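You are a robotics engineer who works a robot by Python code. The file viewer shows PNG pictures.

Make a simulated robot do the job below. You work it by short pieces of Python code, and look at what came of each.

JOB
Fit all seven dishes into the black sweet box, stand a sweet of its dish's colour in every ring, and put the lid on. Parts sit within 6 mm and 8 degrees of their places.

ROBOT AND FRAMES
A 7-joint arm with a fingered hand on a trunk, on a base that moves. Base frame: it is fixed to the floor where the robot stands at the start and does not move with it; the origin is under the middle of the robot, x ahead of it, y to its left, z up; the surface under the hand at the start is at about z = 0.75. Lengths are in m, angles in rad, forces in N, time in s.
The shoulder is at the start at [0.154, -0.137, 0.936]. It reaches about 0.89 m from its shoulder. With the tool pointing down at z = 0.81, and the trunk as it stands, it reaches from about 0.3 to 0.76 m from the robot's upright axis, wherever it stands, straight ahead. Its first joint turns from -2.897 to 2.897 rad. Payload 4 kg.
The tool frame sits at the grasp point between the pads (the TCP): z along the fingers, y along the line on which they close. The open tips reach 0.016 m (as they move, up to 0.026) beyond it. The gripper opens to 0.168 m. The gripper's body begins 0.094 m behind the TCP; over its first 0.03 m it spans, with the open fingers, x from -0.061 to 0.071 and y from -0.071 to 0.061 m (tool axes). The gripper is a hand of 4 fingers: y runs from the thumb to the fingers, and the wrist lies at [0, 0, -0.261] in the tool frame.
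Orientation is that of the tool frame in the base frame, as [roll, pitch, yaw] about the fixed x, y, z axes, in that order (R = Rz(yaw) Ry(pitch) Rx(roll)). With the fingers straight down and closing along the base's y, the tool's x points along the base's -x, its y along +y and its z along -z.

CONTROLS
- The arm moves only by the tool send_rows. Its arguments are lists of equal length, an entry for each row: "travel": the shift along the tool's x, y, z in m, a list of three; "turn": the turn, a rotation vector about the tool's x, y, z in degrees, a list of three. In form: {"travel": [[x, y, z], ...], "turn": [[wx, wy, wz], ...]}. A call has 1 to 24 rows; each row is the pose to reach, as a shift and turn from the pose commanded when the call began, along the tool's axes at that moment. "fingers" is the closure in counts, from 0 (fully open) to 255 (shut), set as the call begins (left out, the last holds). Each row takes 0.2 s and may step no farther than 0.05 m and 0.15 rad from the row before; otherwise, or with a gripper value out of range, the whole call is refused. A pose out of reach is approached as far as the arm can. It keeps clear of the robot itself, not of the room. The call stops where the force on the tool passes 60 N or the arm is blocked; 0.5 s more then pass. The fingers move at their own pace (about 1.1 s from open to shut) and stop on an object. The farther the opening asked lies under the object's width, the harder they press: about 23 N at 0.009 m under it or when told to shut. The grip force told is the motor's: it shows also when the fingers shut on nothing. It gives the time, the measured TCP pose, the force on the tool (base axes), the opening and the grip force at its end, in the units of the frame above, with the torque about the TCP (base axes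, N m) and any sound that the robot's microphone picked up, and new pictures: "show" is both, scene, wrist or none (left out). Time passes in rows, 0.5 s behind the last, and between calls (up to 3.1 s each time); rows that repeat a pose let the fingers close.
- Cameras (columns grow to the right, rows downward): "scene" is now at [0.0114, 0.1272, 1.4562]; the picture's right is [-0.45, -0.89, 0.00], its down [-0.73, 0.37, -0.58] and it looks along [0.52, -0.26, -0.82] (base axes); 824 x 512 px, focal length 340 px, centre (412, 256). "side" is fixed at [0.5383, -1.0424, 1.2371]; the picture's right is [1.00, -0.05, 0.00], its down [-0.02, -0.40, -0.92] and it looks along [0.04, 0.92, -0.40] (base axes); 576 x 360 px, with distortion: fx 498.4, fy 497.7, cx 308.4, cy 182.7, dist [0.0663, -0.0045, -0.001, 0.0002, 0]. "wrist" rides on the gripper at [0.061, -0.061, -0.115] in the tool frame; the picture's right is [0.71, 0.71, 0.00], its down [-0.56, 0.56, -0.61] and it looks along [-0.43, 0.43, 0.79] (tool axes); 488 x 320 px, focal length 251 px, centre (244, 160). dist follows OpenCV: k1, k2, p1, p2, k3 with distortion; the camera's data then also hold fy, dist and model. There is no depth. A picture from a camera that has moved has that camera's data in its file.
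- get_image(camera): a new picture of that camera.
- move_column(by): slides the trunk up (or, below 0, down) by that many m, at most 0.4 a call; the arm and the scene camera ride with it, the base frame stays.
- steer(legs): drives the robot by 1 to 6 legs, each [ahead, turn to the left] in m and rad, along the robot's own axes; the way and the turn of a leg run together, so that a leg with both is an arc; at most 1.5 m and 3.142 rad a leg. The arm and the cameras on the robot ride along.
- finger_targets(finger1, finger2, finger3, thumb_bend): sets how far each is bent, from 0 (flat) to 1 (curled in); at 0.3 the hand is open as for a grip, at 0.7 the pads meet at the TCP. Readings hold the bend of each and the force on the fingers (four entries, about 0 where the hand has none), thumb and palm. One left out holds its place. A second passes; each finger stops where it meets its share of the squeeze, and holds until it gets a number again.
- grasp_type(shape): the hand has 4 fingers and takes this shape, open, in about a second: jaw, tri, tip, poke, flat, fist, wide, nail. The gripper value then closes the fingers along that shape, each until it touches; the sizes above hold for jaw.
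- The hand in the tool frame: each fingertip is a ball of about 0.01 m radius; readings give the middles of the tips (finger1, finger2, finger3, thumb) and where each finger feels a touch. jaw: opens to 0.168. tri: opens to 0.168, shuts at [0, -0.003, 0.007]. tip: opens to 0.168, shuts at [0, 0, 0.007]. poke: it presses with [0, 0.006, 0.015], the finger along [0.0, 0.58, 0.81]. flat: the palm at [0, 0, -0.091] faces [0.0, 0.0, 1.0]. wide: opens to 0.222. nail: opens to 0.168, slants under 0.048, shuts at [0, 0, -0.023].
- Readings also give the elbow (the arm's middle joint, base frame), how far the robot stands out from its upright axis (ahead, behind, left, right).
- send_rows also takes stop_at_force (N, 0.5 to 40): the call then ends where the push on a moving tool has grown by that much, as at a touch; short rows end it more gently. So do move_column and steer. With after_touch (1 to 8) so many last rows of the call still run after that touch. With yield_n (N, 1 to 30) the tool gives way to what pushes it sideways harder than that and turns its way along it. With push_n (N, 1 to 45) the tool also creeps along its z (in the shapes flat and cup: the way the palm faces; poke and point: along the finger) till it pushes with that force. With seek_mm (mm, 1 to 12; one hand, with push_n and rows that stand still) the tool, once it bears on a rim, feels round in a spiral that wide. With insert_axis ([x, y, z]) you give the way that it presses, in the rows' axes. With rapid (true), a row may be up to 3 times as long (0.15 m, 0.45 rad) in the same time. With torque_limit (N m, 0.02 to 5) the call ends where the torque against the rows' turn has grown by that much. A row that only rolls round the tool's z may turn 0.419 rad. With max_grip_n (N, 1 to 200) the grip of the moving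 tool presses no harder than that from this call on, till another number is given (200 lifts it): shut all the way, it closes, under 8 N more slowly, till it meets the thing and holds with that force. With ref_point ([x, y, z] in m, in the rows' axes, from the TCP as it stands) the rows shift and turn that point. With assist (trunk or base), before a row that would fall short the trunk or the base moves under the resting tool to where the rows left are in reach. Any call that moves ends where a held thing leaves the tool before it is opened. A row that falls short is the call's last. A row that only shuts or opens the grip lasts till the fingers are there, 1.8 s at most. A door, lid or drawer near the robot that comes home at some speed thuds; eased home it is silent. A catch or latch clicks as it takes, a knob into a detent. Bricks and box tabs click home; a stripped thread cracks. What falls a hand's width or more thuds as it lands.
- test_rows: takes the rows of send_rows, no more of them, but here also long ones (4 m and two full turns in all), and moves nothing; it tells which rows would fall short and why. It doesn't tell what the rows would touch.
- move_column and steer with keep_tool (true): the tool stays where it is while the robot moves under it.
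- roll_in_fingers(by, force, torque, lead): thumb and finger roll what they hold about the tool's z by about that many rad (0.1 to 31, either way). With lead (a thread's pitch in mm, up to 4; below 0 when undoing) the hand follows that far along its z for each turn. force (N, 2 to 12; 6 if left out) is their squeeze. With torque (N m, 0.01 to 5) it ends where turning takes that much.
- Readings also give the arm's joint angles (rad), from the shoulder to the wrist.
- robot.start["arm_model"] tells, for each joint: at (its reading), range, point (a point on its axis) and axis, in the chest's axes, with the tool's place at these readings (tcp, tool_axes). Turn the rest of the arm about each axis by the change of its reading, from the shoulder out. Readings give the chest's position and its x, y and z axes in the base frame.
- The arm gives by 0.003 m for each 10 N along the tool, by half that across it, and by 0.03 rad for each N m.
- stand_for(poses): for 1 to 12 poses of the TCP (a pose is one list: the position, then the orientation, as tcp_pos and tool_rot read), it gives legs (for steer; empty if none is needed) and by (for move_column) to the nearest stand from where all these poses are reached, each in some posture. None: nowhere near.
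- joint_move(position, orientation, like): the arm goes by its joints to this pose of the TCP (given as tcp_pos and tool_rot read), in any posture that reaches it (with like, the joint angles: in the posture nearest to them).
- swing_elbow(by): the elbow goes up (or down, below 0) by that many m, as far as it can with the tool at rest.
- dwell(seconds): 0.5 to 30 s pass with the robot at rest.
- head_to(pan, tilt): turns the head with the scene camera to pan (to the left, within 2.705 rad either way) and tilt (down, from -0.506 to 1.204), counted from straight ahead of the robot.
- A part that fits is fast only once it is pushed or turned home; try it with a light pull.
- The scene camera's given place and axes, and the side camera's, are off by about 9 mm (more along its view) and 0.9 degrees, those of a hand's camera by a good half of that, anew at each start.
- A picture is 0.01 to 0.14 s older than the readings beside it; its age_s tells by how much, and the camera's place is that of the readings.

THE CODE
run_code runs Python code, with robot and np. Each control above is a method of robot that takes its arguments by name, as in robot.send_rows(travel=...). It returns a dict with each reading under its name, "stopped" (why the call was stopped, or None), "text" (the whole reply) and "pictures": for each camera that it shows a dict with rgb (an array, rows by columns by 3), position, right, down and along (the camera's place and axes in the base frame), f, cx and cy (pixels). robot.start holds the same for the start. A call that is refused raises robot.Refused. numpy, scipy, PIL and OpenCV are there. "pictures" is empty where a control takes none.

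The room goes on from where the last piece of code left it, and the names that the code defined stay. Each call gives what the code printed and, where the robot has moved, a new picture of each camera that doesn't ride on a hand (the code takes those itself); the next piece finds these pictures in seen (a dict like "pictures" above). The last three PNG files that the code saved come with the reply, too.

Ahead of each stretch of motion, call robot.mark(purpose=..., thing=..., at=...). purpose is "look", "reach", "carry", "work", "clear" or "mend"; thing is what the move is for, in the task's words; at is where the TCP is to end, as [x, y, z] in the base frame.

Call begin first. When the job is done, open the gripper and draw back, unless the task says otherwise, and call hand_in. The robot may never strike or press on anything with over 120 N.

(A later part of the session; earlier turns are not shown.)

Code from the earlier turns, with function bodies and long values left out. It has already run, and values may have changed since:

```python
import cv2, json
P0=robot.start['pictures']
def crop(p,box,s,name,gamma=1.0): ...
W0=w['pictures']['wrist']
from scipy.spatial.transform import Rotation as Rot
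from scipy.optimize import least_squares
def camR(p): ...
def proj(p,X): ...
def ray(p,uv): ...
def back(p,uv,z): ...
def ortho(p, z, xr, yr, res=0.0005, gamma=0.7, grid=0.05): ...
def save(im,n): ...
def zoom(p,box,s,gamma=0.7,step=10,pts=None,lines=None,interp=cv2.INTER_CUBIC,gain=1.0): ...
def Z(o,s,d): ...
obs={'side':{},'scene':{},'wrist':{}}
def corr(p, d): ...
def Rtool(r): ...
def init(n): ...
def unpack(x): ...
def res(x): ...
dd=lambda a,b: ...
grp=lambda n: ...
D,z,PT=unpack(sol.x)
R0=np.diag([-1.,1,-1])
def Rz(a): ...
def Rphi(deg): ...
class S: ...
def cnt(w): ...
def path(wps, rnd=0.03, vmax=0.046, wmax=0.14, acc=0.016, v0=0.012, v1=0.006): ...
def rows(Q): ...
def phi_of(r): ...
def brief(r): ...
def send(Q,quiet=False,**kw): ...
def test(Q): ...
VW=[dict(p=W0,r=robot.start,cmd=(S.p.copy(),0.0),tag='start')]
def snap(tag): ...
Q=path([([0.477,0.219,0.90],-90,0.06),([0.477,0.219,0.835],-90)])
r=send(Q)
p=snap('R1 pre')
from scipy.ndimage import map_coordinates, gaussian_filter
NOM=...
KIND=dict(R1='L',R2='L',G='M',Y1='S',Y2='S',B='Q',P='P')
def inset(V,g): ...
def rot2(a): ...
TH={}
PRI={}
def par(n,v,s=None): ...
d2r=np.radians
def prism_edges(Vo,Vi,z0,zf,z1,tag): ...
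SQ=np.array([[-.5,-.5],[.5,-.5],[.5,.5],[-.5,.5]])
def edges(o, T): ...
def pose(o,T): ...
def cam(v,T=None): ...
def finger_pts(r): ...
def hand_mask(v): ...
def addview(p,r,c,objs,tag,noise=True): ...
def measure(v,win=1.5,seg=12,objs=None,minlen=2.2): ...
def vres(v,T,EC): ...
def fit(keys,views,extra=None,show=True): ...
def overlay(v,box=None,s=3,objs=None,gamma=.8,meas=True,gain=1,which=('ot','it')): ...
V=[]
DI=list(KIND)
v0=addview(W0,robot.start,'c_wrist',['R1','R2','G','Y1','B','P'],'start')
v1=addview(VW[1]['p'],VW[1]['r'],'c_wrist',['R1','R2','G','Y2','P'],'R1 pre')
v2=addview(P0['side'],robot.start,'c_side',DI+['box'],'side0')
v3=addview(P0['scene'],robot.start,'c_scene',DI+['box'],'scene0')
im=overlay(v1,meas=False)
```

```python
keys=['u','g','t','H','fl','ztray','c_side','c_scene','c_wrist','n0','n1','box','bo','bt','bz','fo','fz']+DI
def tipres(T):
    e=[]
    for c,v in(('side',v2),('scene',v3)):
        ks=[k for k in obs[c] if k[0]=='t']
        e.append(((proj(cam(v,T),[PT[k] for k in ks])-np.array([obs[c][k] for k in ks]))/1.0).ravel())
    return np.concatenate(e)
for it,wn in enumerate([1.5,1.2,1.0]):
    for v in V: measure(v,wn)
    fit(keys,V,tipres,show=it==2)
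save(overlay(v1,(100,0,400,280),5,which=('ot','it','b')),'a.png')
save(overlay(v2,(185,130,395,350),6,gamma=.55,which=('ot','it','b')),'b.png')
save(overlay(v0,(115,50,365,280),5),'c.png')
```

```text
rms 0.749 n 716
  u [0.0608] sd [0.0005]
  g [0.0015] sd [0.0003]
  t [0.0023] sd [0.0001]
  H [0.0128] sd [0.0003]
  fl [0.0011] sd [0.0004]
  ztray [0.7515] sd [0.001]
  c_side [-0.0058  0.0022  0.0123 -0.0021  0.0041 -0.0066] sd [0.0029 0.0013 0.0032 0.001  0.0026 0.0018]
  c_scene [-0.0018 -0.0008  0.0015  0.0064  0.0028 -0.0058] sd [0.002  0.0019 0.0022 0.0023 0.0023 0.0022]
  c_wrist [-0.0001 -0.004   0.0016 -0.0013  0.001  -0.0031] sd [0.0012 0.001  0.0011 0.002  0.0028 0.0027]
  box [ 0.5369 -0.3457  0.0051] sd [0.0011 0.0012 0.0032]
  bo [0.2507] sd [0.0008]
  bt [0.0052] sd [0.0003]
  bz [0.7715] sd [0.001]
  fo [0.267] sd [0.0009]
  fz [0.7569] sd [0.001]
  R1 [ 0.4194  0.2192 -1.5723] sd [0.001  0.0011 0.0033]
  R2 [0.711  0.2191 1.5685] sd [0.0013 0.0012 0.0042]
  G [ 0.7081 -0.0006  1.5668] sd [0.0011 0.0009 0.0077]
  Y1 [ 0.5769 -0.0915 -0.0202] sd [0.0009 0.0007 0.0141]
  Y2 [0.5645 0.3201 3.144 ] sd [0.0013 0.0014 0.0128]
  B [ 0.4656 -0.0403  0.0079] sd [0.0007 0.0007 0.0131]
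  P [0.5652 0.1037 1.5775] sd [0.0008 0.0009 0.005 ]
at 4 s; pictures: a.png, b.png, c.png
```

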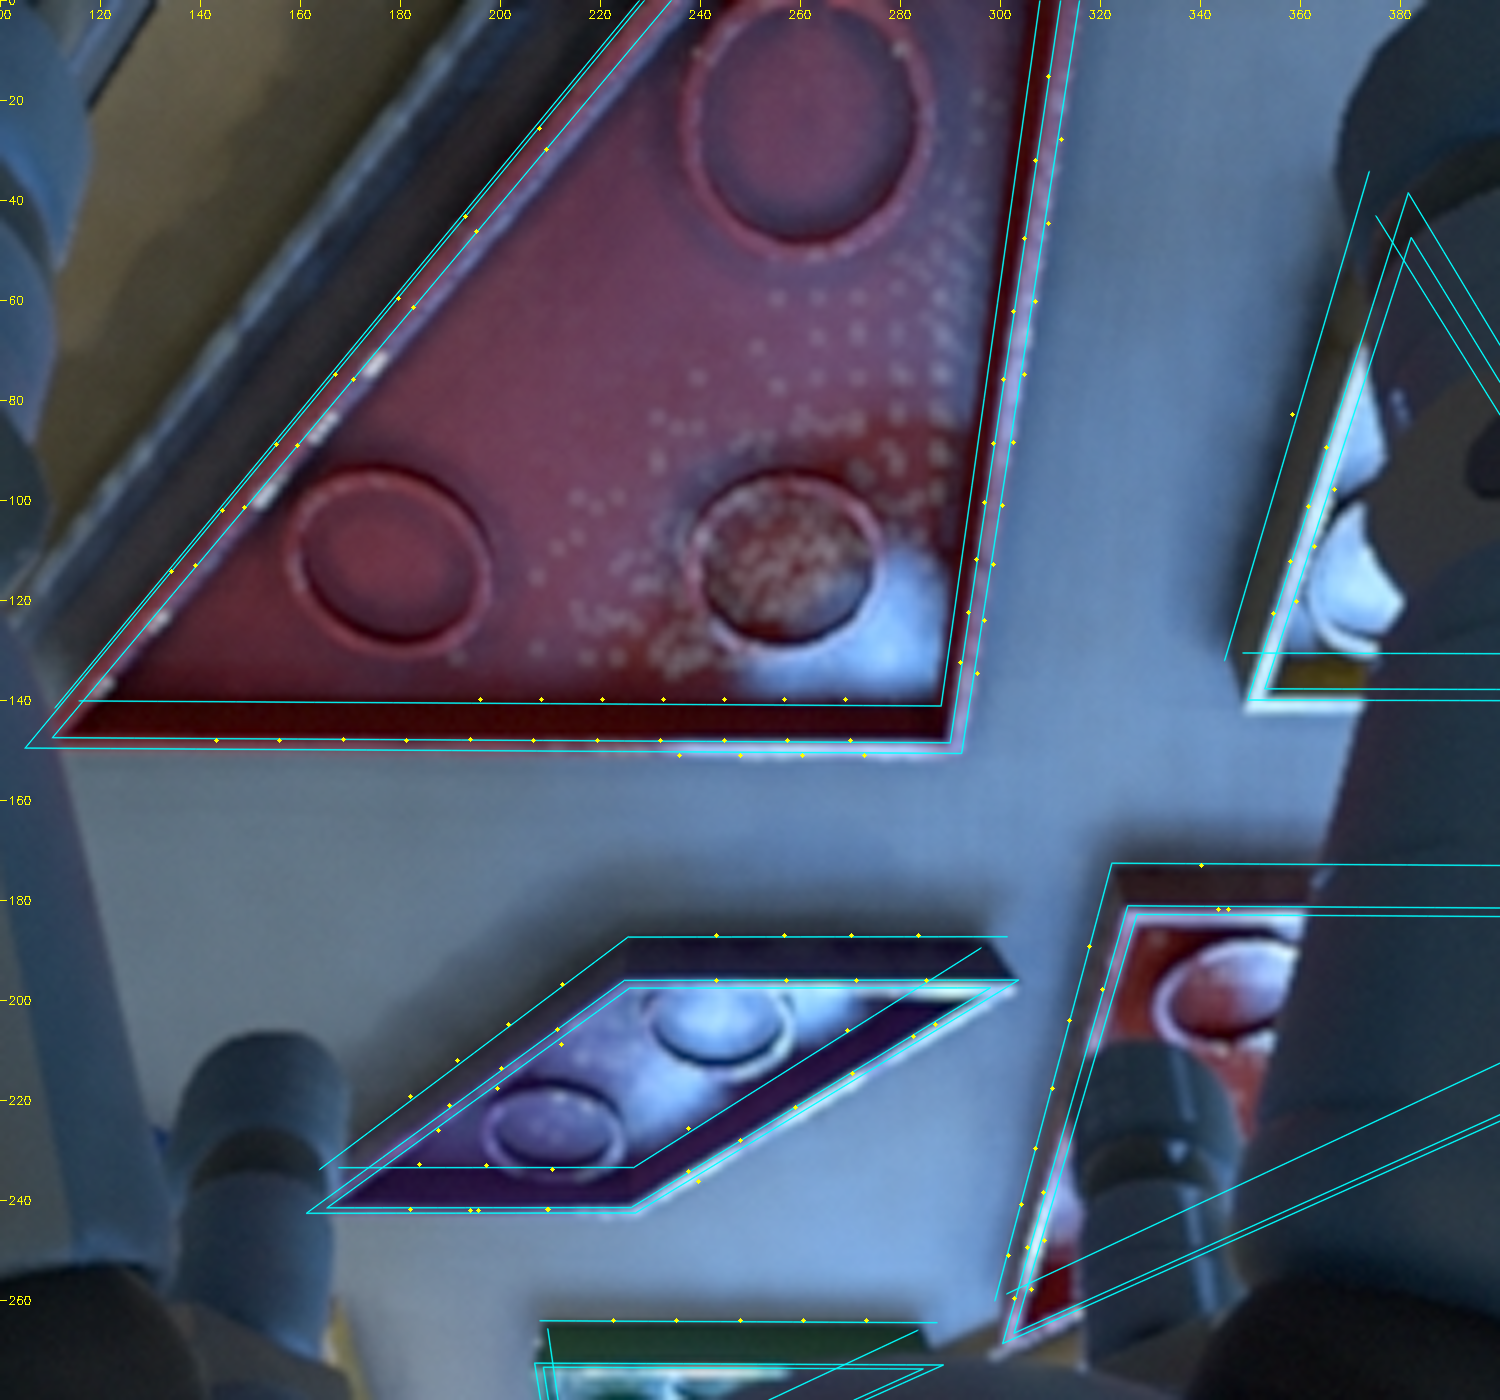

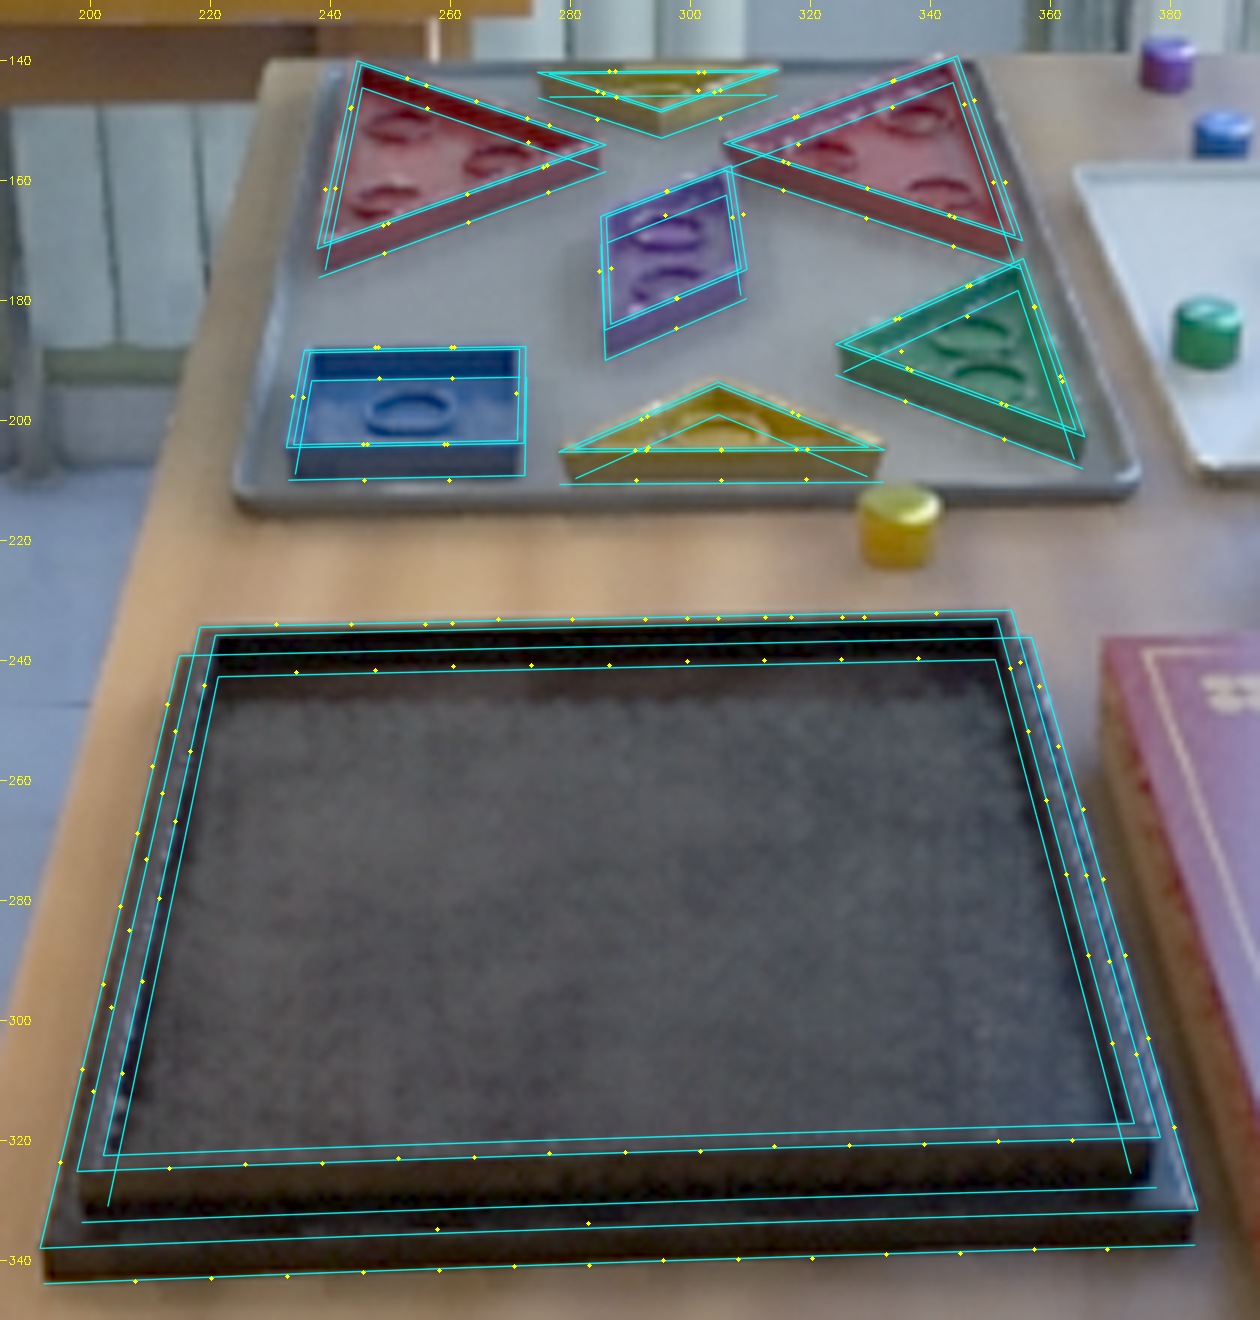

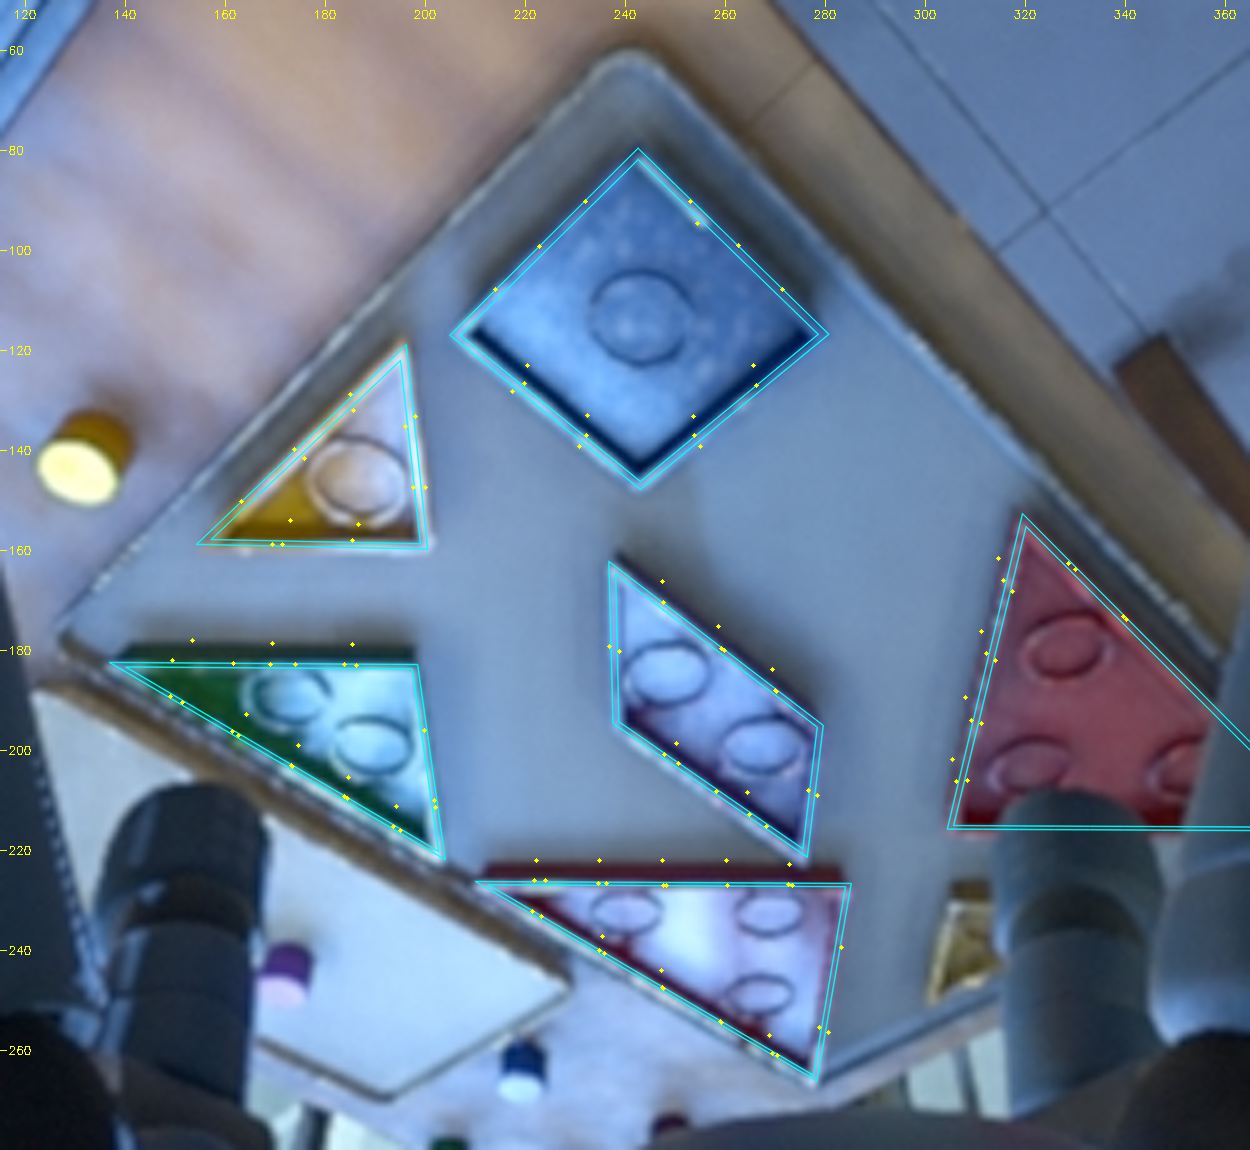

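```python
def W(o,ab,T=None):
    R,t=pose(o,T or TH); return R@np.r_[ab,0][:3]+t
g=W('R1',[0,.058]); print(g)
robot.mark(purpose='reach',thing='near large red dish',at=[g[0],g[1],0.778])
r=send(path([([g[0],g[1],0.798],-90)],vmax=.012,v0=.006,acc=.004,v1=.004),fingers=cnt(2*(.037-.0095)))
print(r['fingertips'],r['bend'])
def wsnap(objs,tag):
    return addview(robot.get_image(camera='wrist')['pictures']['wrist'],S.last,'c_wrist',objs,tag)
v=wsnap(['R1','P'],'R1 low')
save(overlay(v),'a.png')
sd=robot.get_image(camera='side')['pictures']['side']
save(zoom(sd,(205,50,315,180),8,.7),'b.png')
```

```text
[0.4774 0.2192 0.7515]
t 5.0 stop None tcp [0.477, 0.2188, 0.7986] err mm [-0.4 -0.4  0.6] phi -89.87/-90.00 tilt [0.21 0.  ] F [-0.6, 0.3, -0.1] w 0.0728 gf 0.0 ff [0.1, 0.0, 0.0, 0.0, 0.0, 0.0]
[[0.0479, -0.0005, 0.0069], [-0.0002, 0.0478, 0.0067], [-0.0478, 0.0005, 0.0072], [0.0001, -0.0431, 0.0063]] [0.51, 0.51, 0.51, 0.54]
at 5 s; pictures: scene, side, a.png, b.png
```

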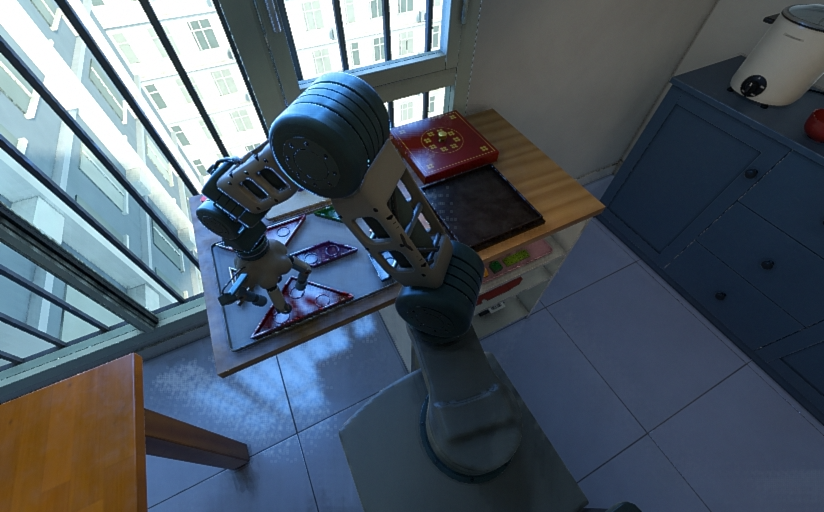

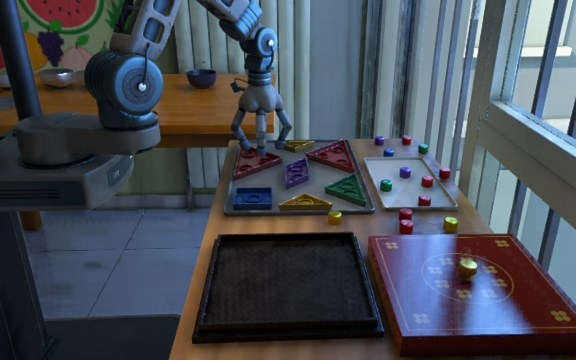

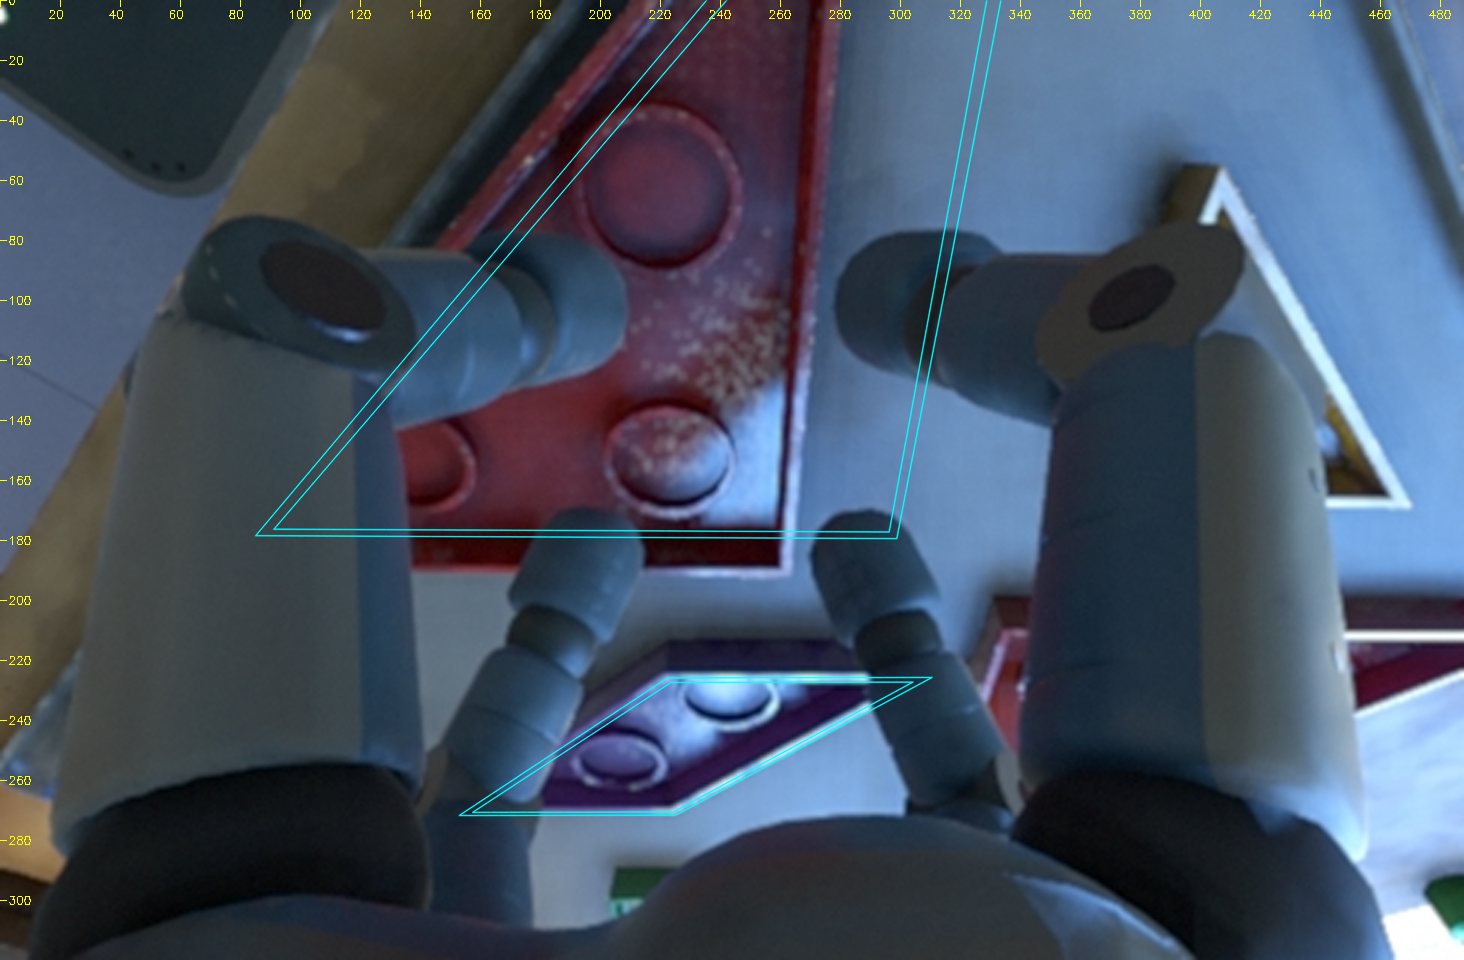

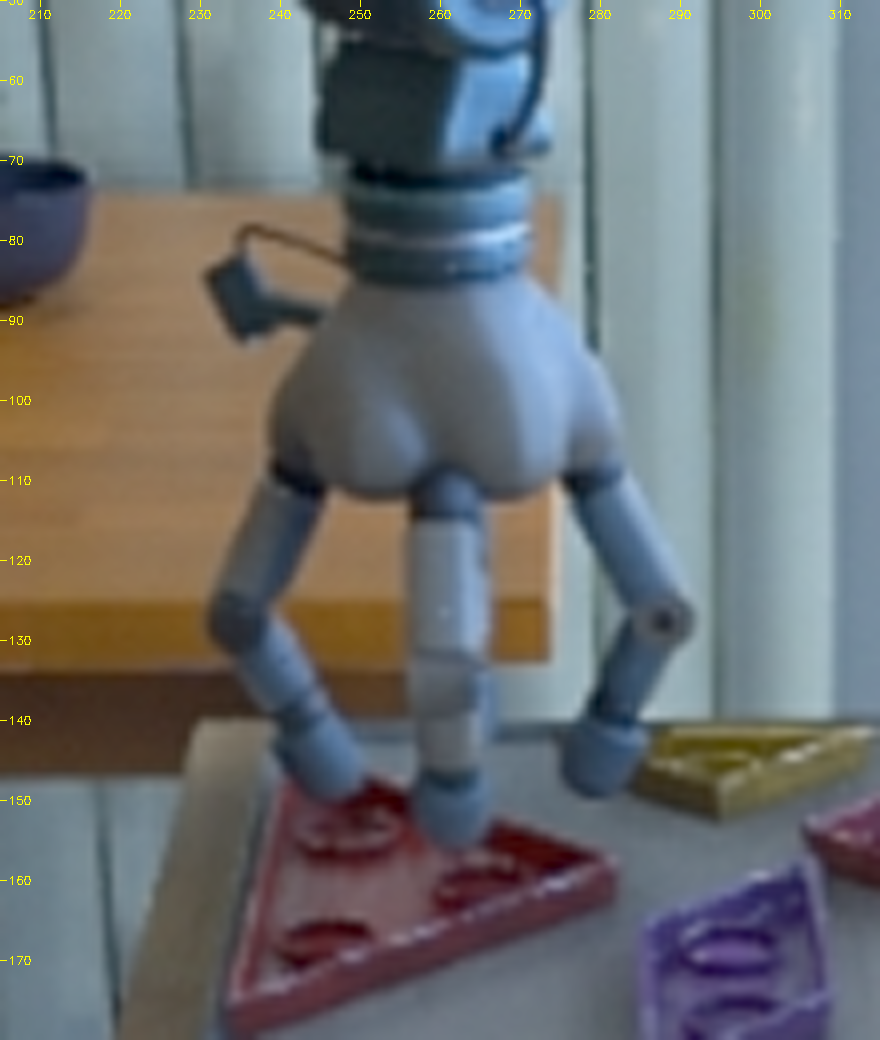

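```python
print(S.last['text'])
v=wsnap(['R1n','P','Y2'],'R1 low2')
print(np.abs(V[-1]['p']['rgb'].astype(int)-V[-2]['p']['rgb']).mean(), V[-1]['p']['position'],V[-2]['p']['position'])
V.pop(-2)
KIND['R1n']='L'
c=cam(v); zt=TH['ztray'][0]+TH['H'][0]
ap=back(c,[792/3,576/3],zt)[0]; e1=back(c,[838/3,1/3],zt)[0]; h1=back(c,[[625/3,1/3],[440/3,240/3]],zt)
print(ap,e1,h1, np.degrees(np.arctan2(*(e1-ap)[1::-1])), np.degrees(np.arctan2(*(h1[0]-h1[1])[1::-1])))
par('R1n',[ap[0]-.1195,ap[1],d2r(-90)])
Rt=Rtool(S.last); tp=np.array(S.last['tcp_pos'])+np.array(S.last['fingertips'])@Rt.T
im=overlay(v)
for q in proj(c,tp): cv2.drawMarker(im,tuple((q*3).astype(int).tolist()),(255,0,255),0,15,2)
save(im,'a.png')
sdc=corr(seen['side'],TH['c_side'])
save(zoom(sdc,(205,100,325,190),10,.7,pts=proj(sdc,tp)),'b.png')
```

```text
clock: 5.0
tcp_pos: [0.477, 0.2188, 0.7986]
tool_rot: [3.138, 0.0, 1.573]
force: [-0.6, 0.3, -0.1]
moment: [0.0, -0.01, 0.02]
gripper_width: 0.0728
gripper_force: 0.0
shape: jaw
bend: [0.51, 0.51, 0.51, 0.54]
finger forces: [0.1, 0.0, 0.0, 0.0, 0.0, 0.0]
fingertips: [[0.0479, -0.0005, 0.0069], [-0.0002, 0.0478, 0.0067], [-0.0478, 0.0005, 0.0072], [0.0001, -0.0431, 0.0063]]
joint angles: [0.169, -0.942, 0.389, 2.004, 0.005, 0.747, 0.77]
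elbow: [0.3211, 0.0637, 1.2441]
joints allow a turn about the tool's z of: [2.269, -3.84]
trunk travel left (down, up): [-0.5, 0.09]
robot x, y, heading: [-0.0001, 0.001, 0.0]
stands out: [0.566, 0.255, 0.307, 0.267]
chest position: [-0.0013, 0.0007, 1.0156]
chest axes: [[1.0, 0.0, 0.0], [0.0, 1.0, -0.0001], [0.0, 0.0001, 1.0]]
head pan, tilt: [-0.466, 0.955]
1.1046661543715848 [0.4151 0.2807 0.9131] [0.4151 0.2807 0.9131]
[0.5299 0.1904 0.7643] [0.4361 0.2845 0.7643] [[0.4116 0.2597 0.7643]
 [0.4119 0.2036 0.7643]] 134.916036714748 90.30746392909931
at 5 s; pictures: a.png, b.png
```

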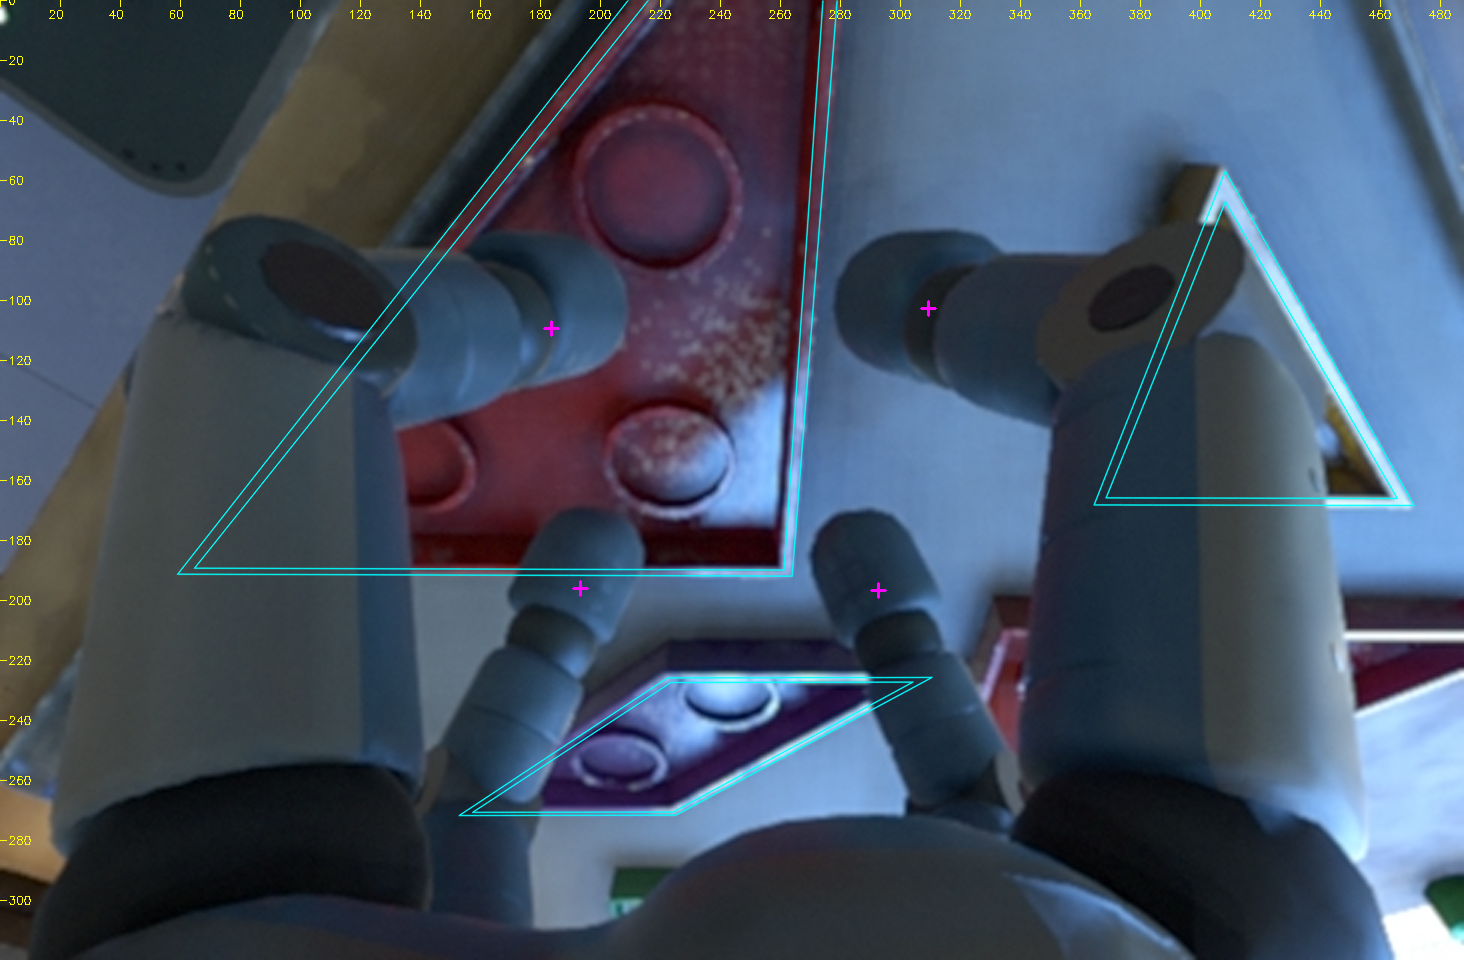

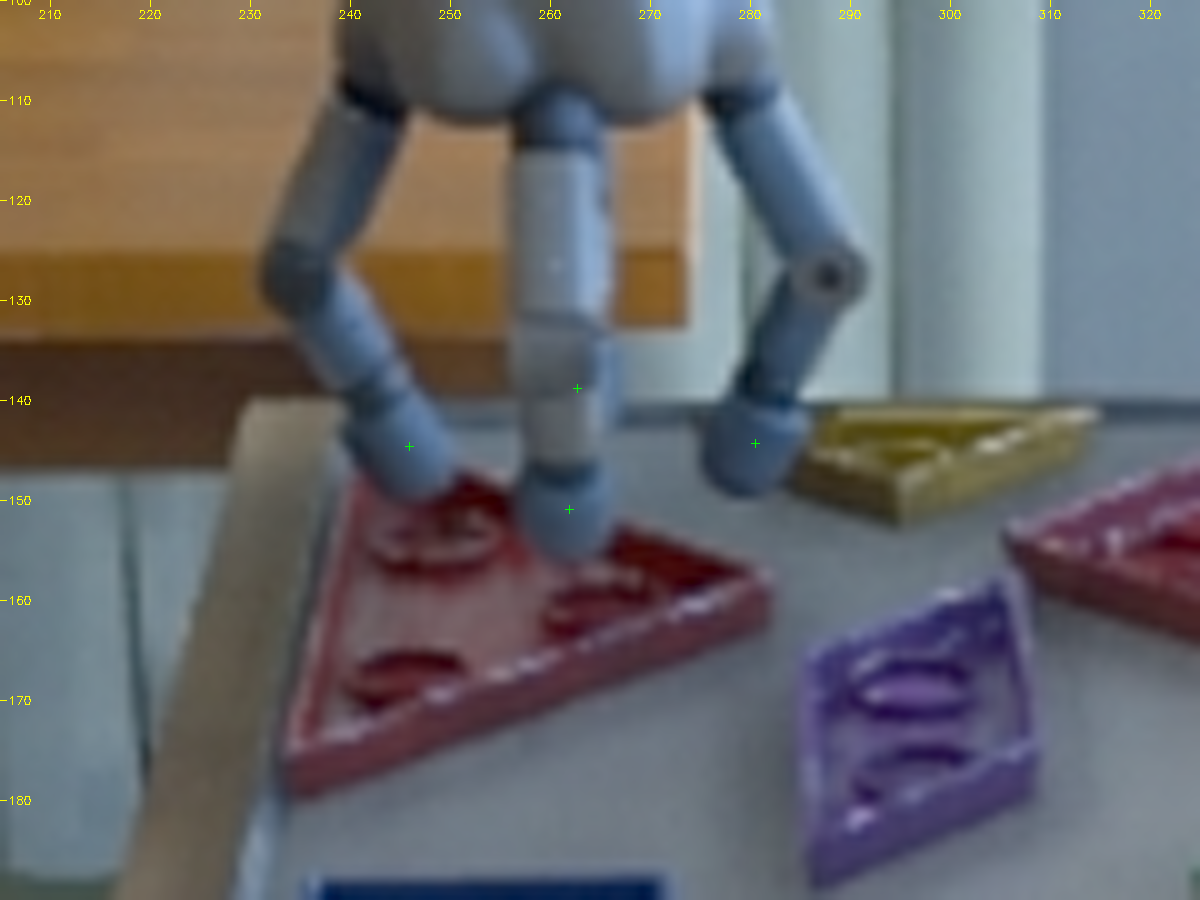

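```python
keys=['u','g','t','H','fl','ztray','c_side','c_scene','c_wrist','n0','n1',v['n'],'box','bo','bt','bz','fo','fz','R1n']+DI
for it,wn in enumerate([1.5,1.0]):
    for vv in V: measure(vv,wn)
    fit(keys,V,tipres,show=it==1)
c=cam(v); zr=TH['ztray'][0]+.004
R,t=pose('R1n',TH)
print('rings',[(R.T@(X-t))[:2] for X in back(c,[[657/3,184/3],[669/3,461/3]],zr)], np.linalg.norm(np.diff(back(c,[[573/3,184/3],[741/3,184/3]],zr),axis=0)),np.linalg.norm(np.diff(back(c,[[583/3,184/3],[731/3,184/3]],zr),axis=0)))
g=W('R1n',[0,.017]); print(g)
robot.mark(purpose='reach',thing='near large red dish',at=[g[0],g[1],0.772])
r=robot.finger_targets(finger1=.37,finger2=.37,finger3=.37,thumb_bend=.1); S.last=r
print(r['text'])
```

```text
rms 0.744 n 789
  u [0.0606] sd [0.0004]
  g [0.0013] sd [0.0003]
  t [0.0026] sd [0.0001]
  H [0.0127] sd [0.0003]
  fl [0.0012] sd [0.0004]
  ztray [0.7519] sd [0.001]
  c_side [-0.006   0.0021  0.013  -0.0019  0.0043 -0.0065] sd [0.0029 0.0013 0.0031 0.001  0.0026 0.0018]
  c_scene [-0.0007  0.0006  0.0015  0.0081  0.0014 -0.0055] sd [0.002  0.0018 0.0021 0.0023 0.0023 0.0022]
  c_wrist [ 0.0005 -0.0042  0.0016 -0.0025  0.0001 -0.0049] sd [0.0012 0.001  0.001  0.0019 0.0027 0.0026]
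  box [ 0.537  -0.3453  0.0039] sd [0.0011 0.0012 0.0032]
  bo [0.251] sd [0.0008]
  bt [0.0054] sd [0.0003]
  bz [0.7719] sd [0.001]
  fo [0.2669] sd [0.0009]
  fz [0.7571] sd [0.001]
  R1n [ 0.4109  0.1913 -1.5792] sd [0.001  0.001  0.0038]
  R1 [ 0.4195  0.2194 -1.5717] sd [0.0009 0.001  0.0033]
  R2 [0.7105 0.2195 1.5715] sd [0.0013 0.0011 0.0041]
  G [ 0.7081 -0.0001  1.565 ] sd [0.0011 0.0009 0.0079]
  Y1 [ 0.577  -0.0911 -0.019 ] sd [0.0009 0.0007 0.0137]
  Y2 [0.5644 0.32   3.1425] sd [0.0012 0.0012 0.0041]
  B [ 0.4657 -0.0401  0.0077] sd [0.0007 0.0007 0.0129]
  P [0.5651 0.104  1.5804] sd [0.0008 0.0008 0.0047]
rings [array([-0.0485,  0.0252]), array([0.0001, 0.0737])] 0.03334683377111748 0.029376972577845616
[0.4279 0.1912 0.7519]
clock: 6.6
tcp_pos: [0.4769, 0.2188, 0.7987]
tool_rot: [3.138, 0.0, 1.573]
force: [-0.3, -0.1, 0.6]
mean force: [-0.12, 0.09, 0.13]
moment: [0.04, 0.04, 0.0]
gripper_width: 0.1196
gripper_force: 0.1
shape: fingers
bend: [0.37, 0.37, 0.37, 0.12]
finger forces: [0.0, 0.1, 0.1, 0.0, 0.0, 0.0]
fingertips: [[0.0784, 0.0004, 0.0074], [-0.0004, 0.0788, 0.0073], [-0.0782, 0.0, 0.007], [0.0009, -0.1084, -0.0027]]
joint angles: [0.169, -0.942, 0.389, 2.004, 0.005, 0.747, 0.77]
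elbow: [0.3211, 0.0637, 1.2441]
trunk travel left (down, up): [-0.5, 0.09]
robot x, y, heading: [-0.0001, 0.001, 0.0]
stands out: [0.574, 0.255, 0.315, 0.267]
chest position: [-0.0013, 0.0007, 1.0156]
chest axes: [[1.0, 0.0, 0.0], [0.0, 1.0, -0.0001], [0.0, 0.0001, 1.0]]
head pan, tilt: [-0.466, 0.955]
at 7 s; pictures: scene, side
```

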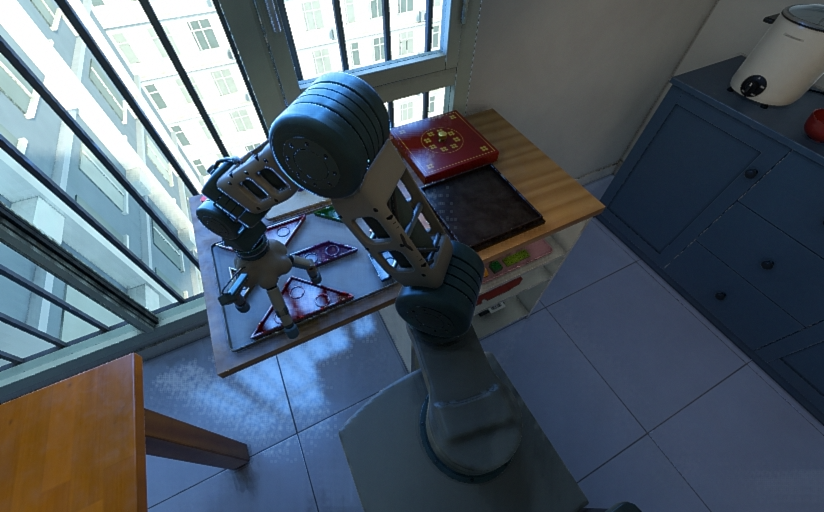

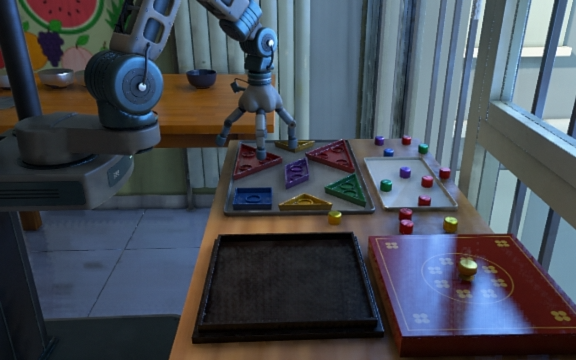

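```python
def finger_pts(r):
    out=[]
    for tip,d in zip(r['fingertips'],[(1,0),(0,1),(-1,0),(0,-1)]):
        tip=np.array(tip); d=np.r_[d,0.]; rr=tip@d
        a=d2r(np.interp(rr,[0,.01,.048,.078,.093,.11,.125],[45,42,27,3,-17,-35,-50]))
        ax=np.sin(a)*d-np.cos(a)*np.array([0,0,1]); kn=tip+.053*ax; base=.04*d+[0,0,-.105]
        for s in np.linspace(-.05,1,10): out.append((tip+(kn-tip)*s,.0145 if s<.3 else .0135))
        for s in np.linspace(0,1,10): out.append((base+(kn-base)*s,.0145))
    return out
def tipsW(r=None):
    r=r or S.last; return np.array(r['tcp_pos'])+np.array(r['fingertips'])@Rtool(r).T
def tips_in(o,r=None):
    R,t=pose(o,TH); return (tipsW(r)-t)@R
r=send(path([([g[0],g[1],0.795],-90.3,.01),([g[0],g[1],0.787],-90.3)],vmax=.02,v0=.008,acc=.006,v1=.004))
v=wsnap(['R1n','P','Y2'],'R1 low3')
for wn in (2,1): measure(v,wn); fit([v['n']],[v],show=False)
print(TH[v['n']]); print(tips_in('R1n'))
im=overlay(v); im[np.kron(v['mask'],np.ones((3,3)))>0]//=2; save(im,'a.png')
sd=robot.get_image(camera='side')['pictures']['side']; sdc=corr(sd,TH['c_side'])
save(zoom(sdc,(185,100,305,190),10,.7,pts=proj(sdc,tipsW())),'b.png')
```

```text
t 8.3 stop None tcp [0.4283, 0.1911, 0.7869] err mm [ 0.4 -0.1 -0.1] phi -90.50/-90.30 tilt [0.04 0.29] F [0.2, 0.2, 0.0] w 0.1277 gf 0.0 ff [0.0, 0.0, 0.0, 0.0, 0.1, 0.0]
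[ 0.0004  0.      0.0021  0.001   0.     -0.0002]
[[-0.0784  0.0178  0.028 ]
 [ 0.0005  0.0962  0.0278]
 [ 0.0782  0.0174  0.0276]
 [-0.     -0.0998  0.0427]]
at 8 s; pictures: scene, side, a.png, b.png
```

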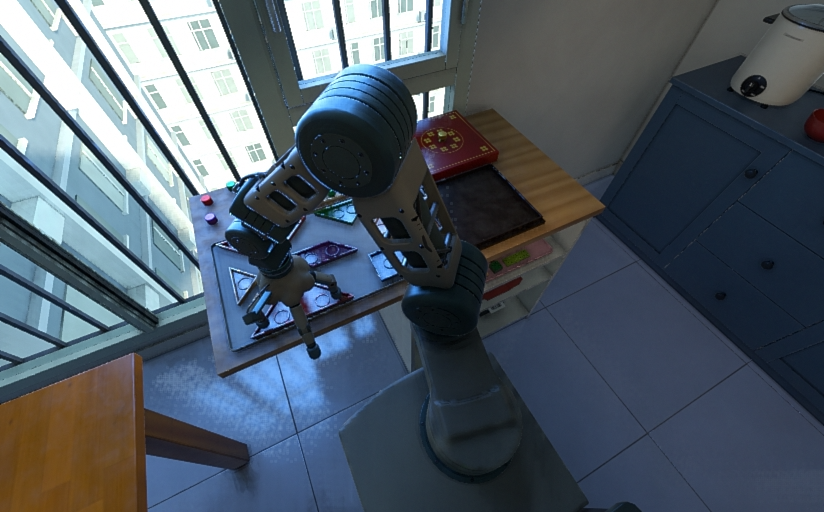

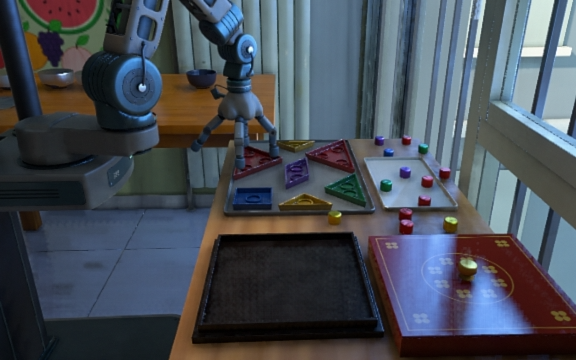

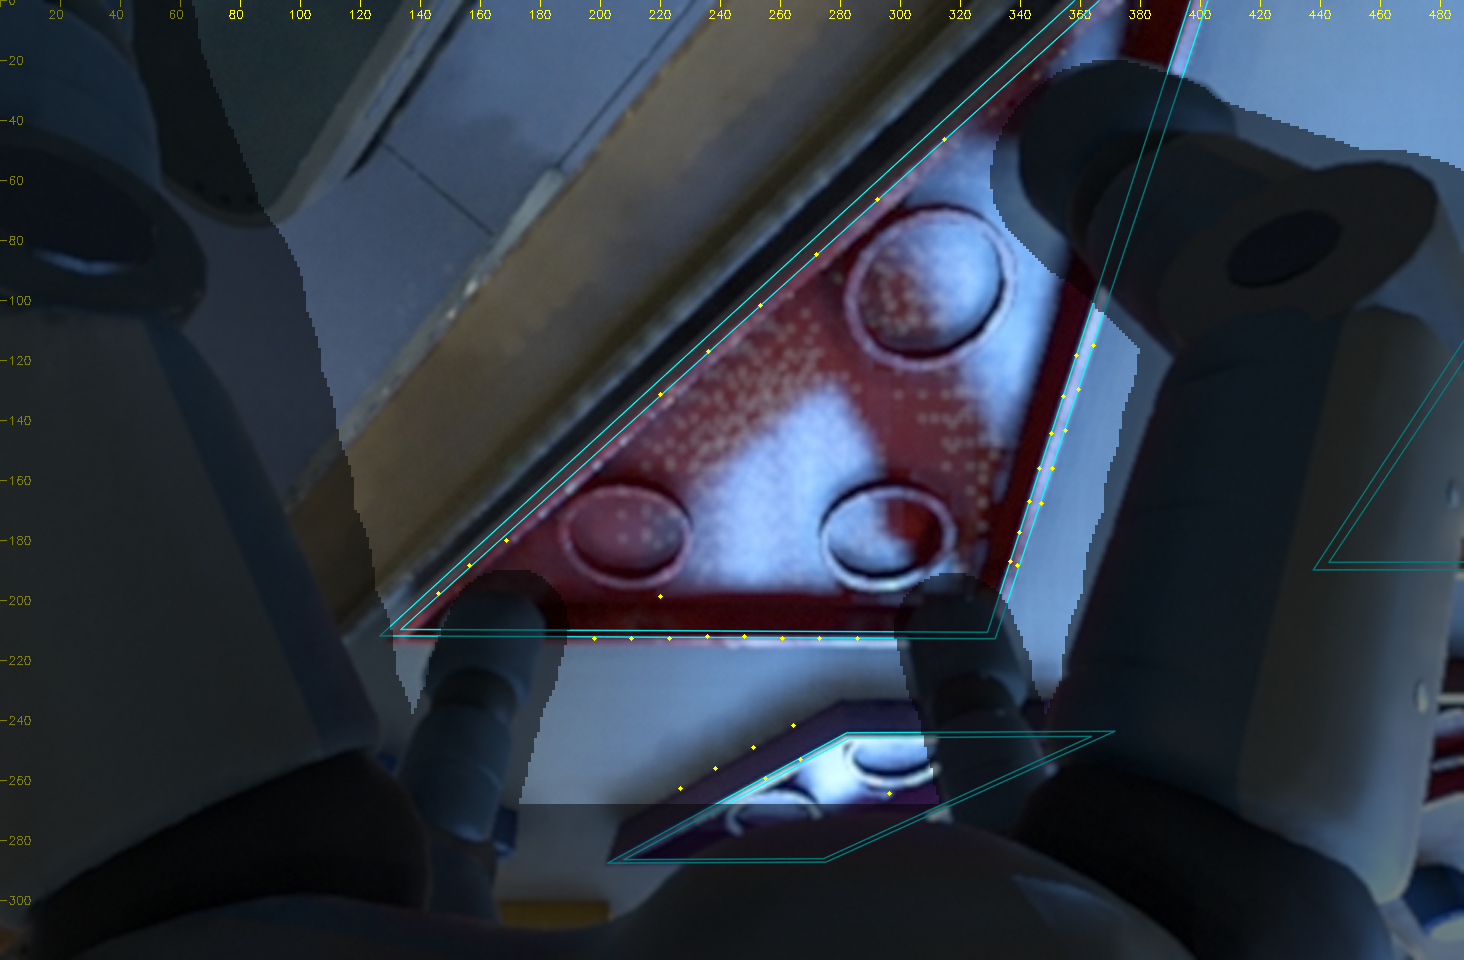

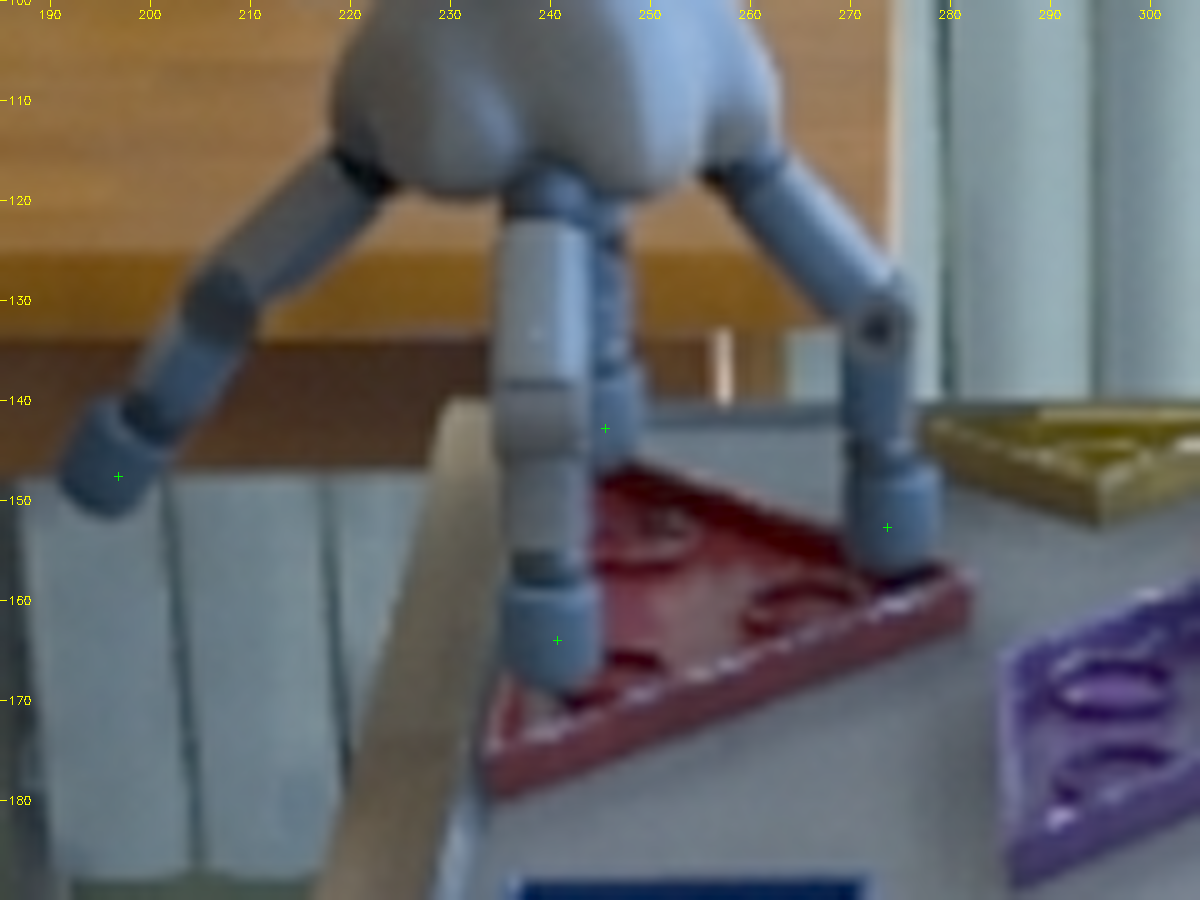

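```python
def down(z,step=.005,f=3,**kw):
    n=int(np.ceil(abs(S.p[2]-z)/step)); Q=[[S.p[0],S.p[1],zz,d2r(S.phi)] for zz in np.linspace(S.p[2],z,n+1)[1:]]
    return send(Q,stop_at_force=f,**kw)
r=down(.765,.004,3)
print(r['text']); print(tips_in('R1n'))
```

```text
t 9.8 stop stopped in row 5: the force on the tool changed by as much as was asked; the commanded pose now lies on the row's line, as far along as the tool got tcp [0.4283, 0.1915, 0.777] err mm [0. 0. 0.] phi -90.39/-90.30 tilt [0.26 0.17] F [1.0, -0.4, 1.8] w 0.1277 gf 1.4 ff [0.0, 2.2, 0.0, 0.0, 0.0, 0.1]
clock: 9.8
tcp_pos: [0.4283, 0.1915, 0.777]
tool_rot: [3.137, -0.003, 1.564]
force: [1.0, -0.4, 1.8]
moment: [0.0, -0.17, 0.05]
gripper_width: 0.1277
gripper_force: 1.4
shape: fingers
bend: [0.37, 0.38, 0.37, 0.1]
finger forces: [0.0, 2.2, 0.0, 0.0, 0.0, 0.1]
fingertips: [[0.0784, 0.0004, 0.0074], [-0.0001, 0.0771, 0.0076], [-0.0794, 0.0004, 0.0076], [0.0001, -0.1172, -0.0078]]
touch: [-, [-0.0022, 0.0731, 0.0128], -, -]
joint angles: [0.208, -1.042, 0.312, 2.236, 0.0, 0.588, 0.841]
elbow: [0.2992, 0.0534, 1.2532]
joints allow a turn about the tool's z of: [2.269, -3.84]
trunk travel left (down, up): [-0.5, 0.09]
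robot x, y, heading: [-0.0001, 0.001, 0.0]
stands out: [0.523, 0.255, 0.288, 0.267]
chest position: [-0.0013, 0.0007, 1.0155]
chest axes: [[1.0, 0.0, 0.0], [0.0, 1.0, -0.0001], [0.0, 0.0001, 1.0]]
head pan, tilt: [-0.466, 0.955]
stopped in row 5: the force on the tool changed by as much as was asked; the commanded pose now lies on the row's line, as far along as the tool got
[[-0.0787  0.0177  0.0179]
 [-0.0004  0.0945  0.0179]
 [ 0.0791  0.018   0.0173]
 [-0.0002 -0.0998  0.0324]]
at 10 s; pictures: scene, side
```

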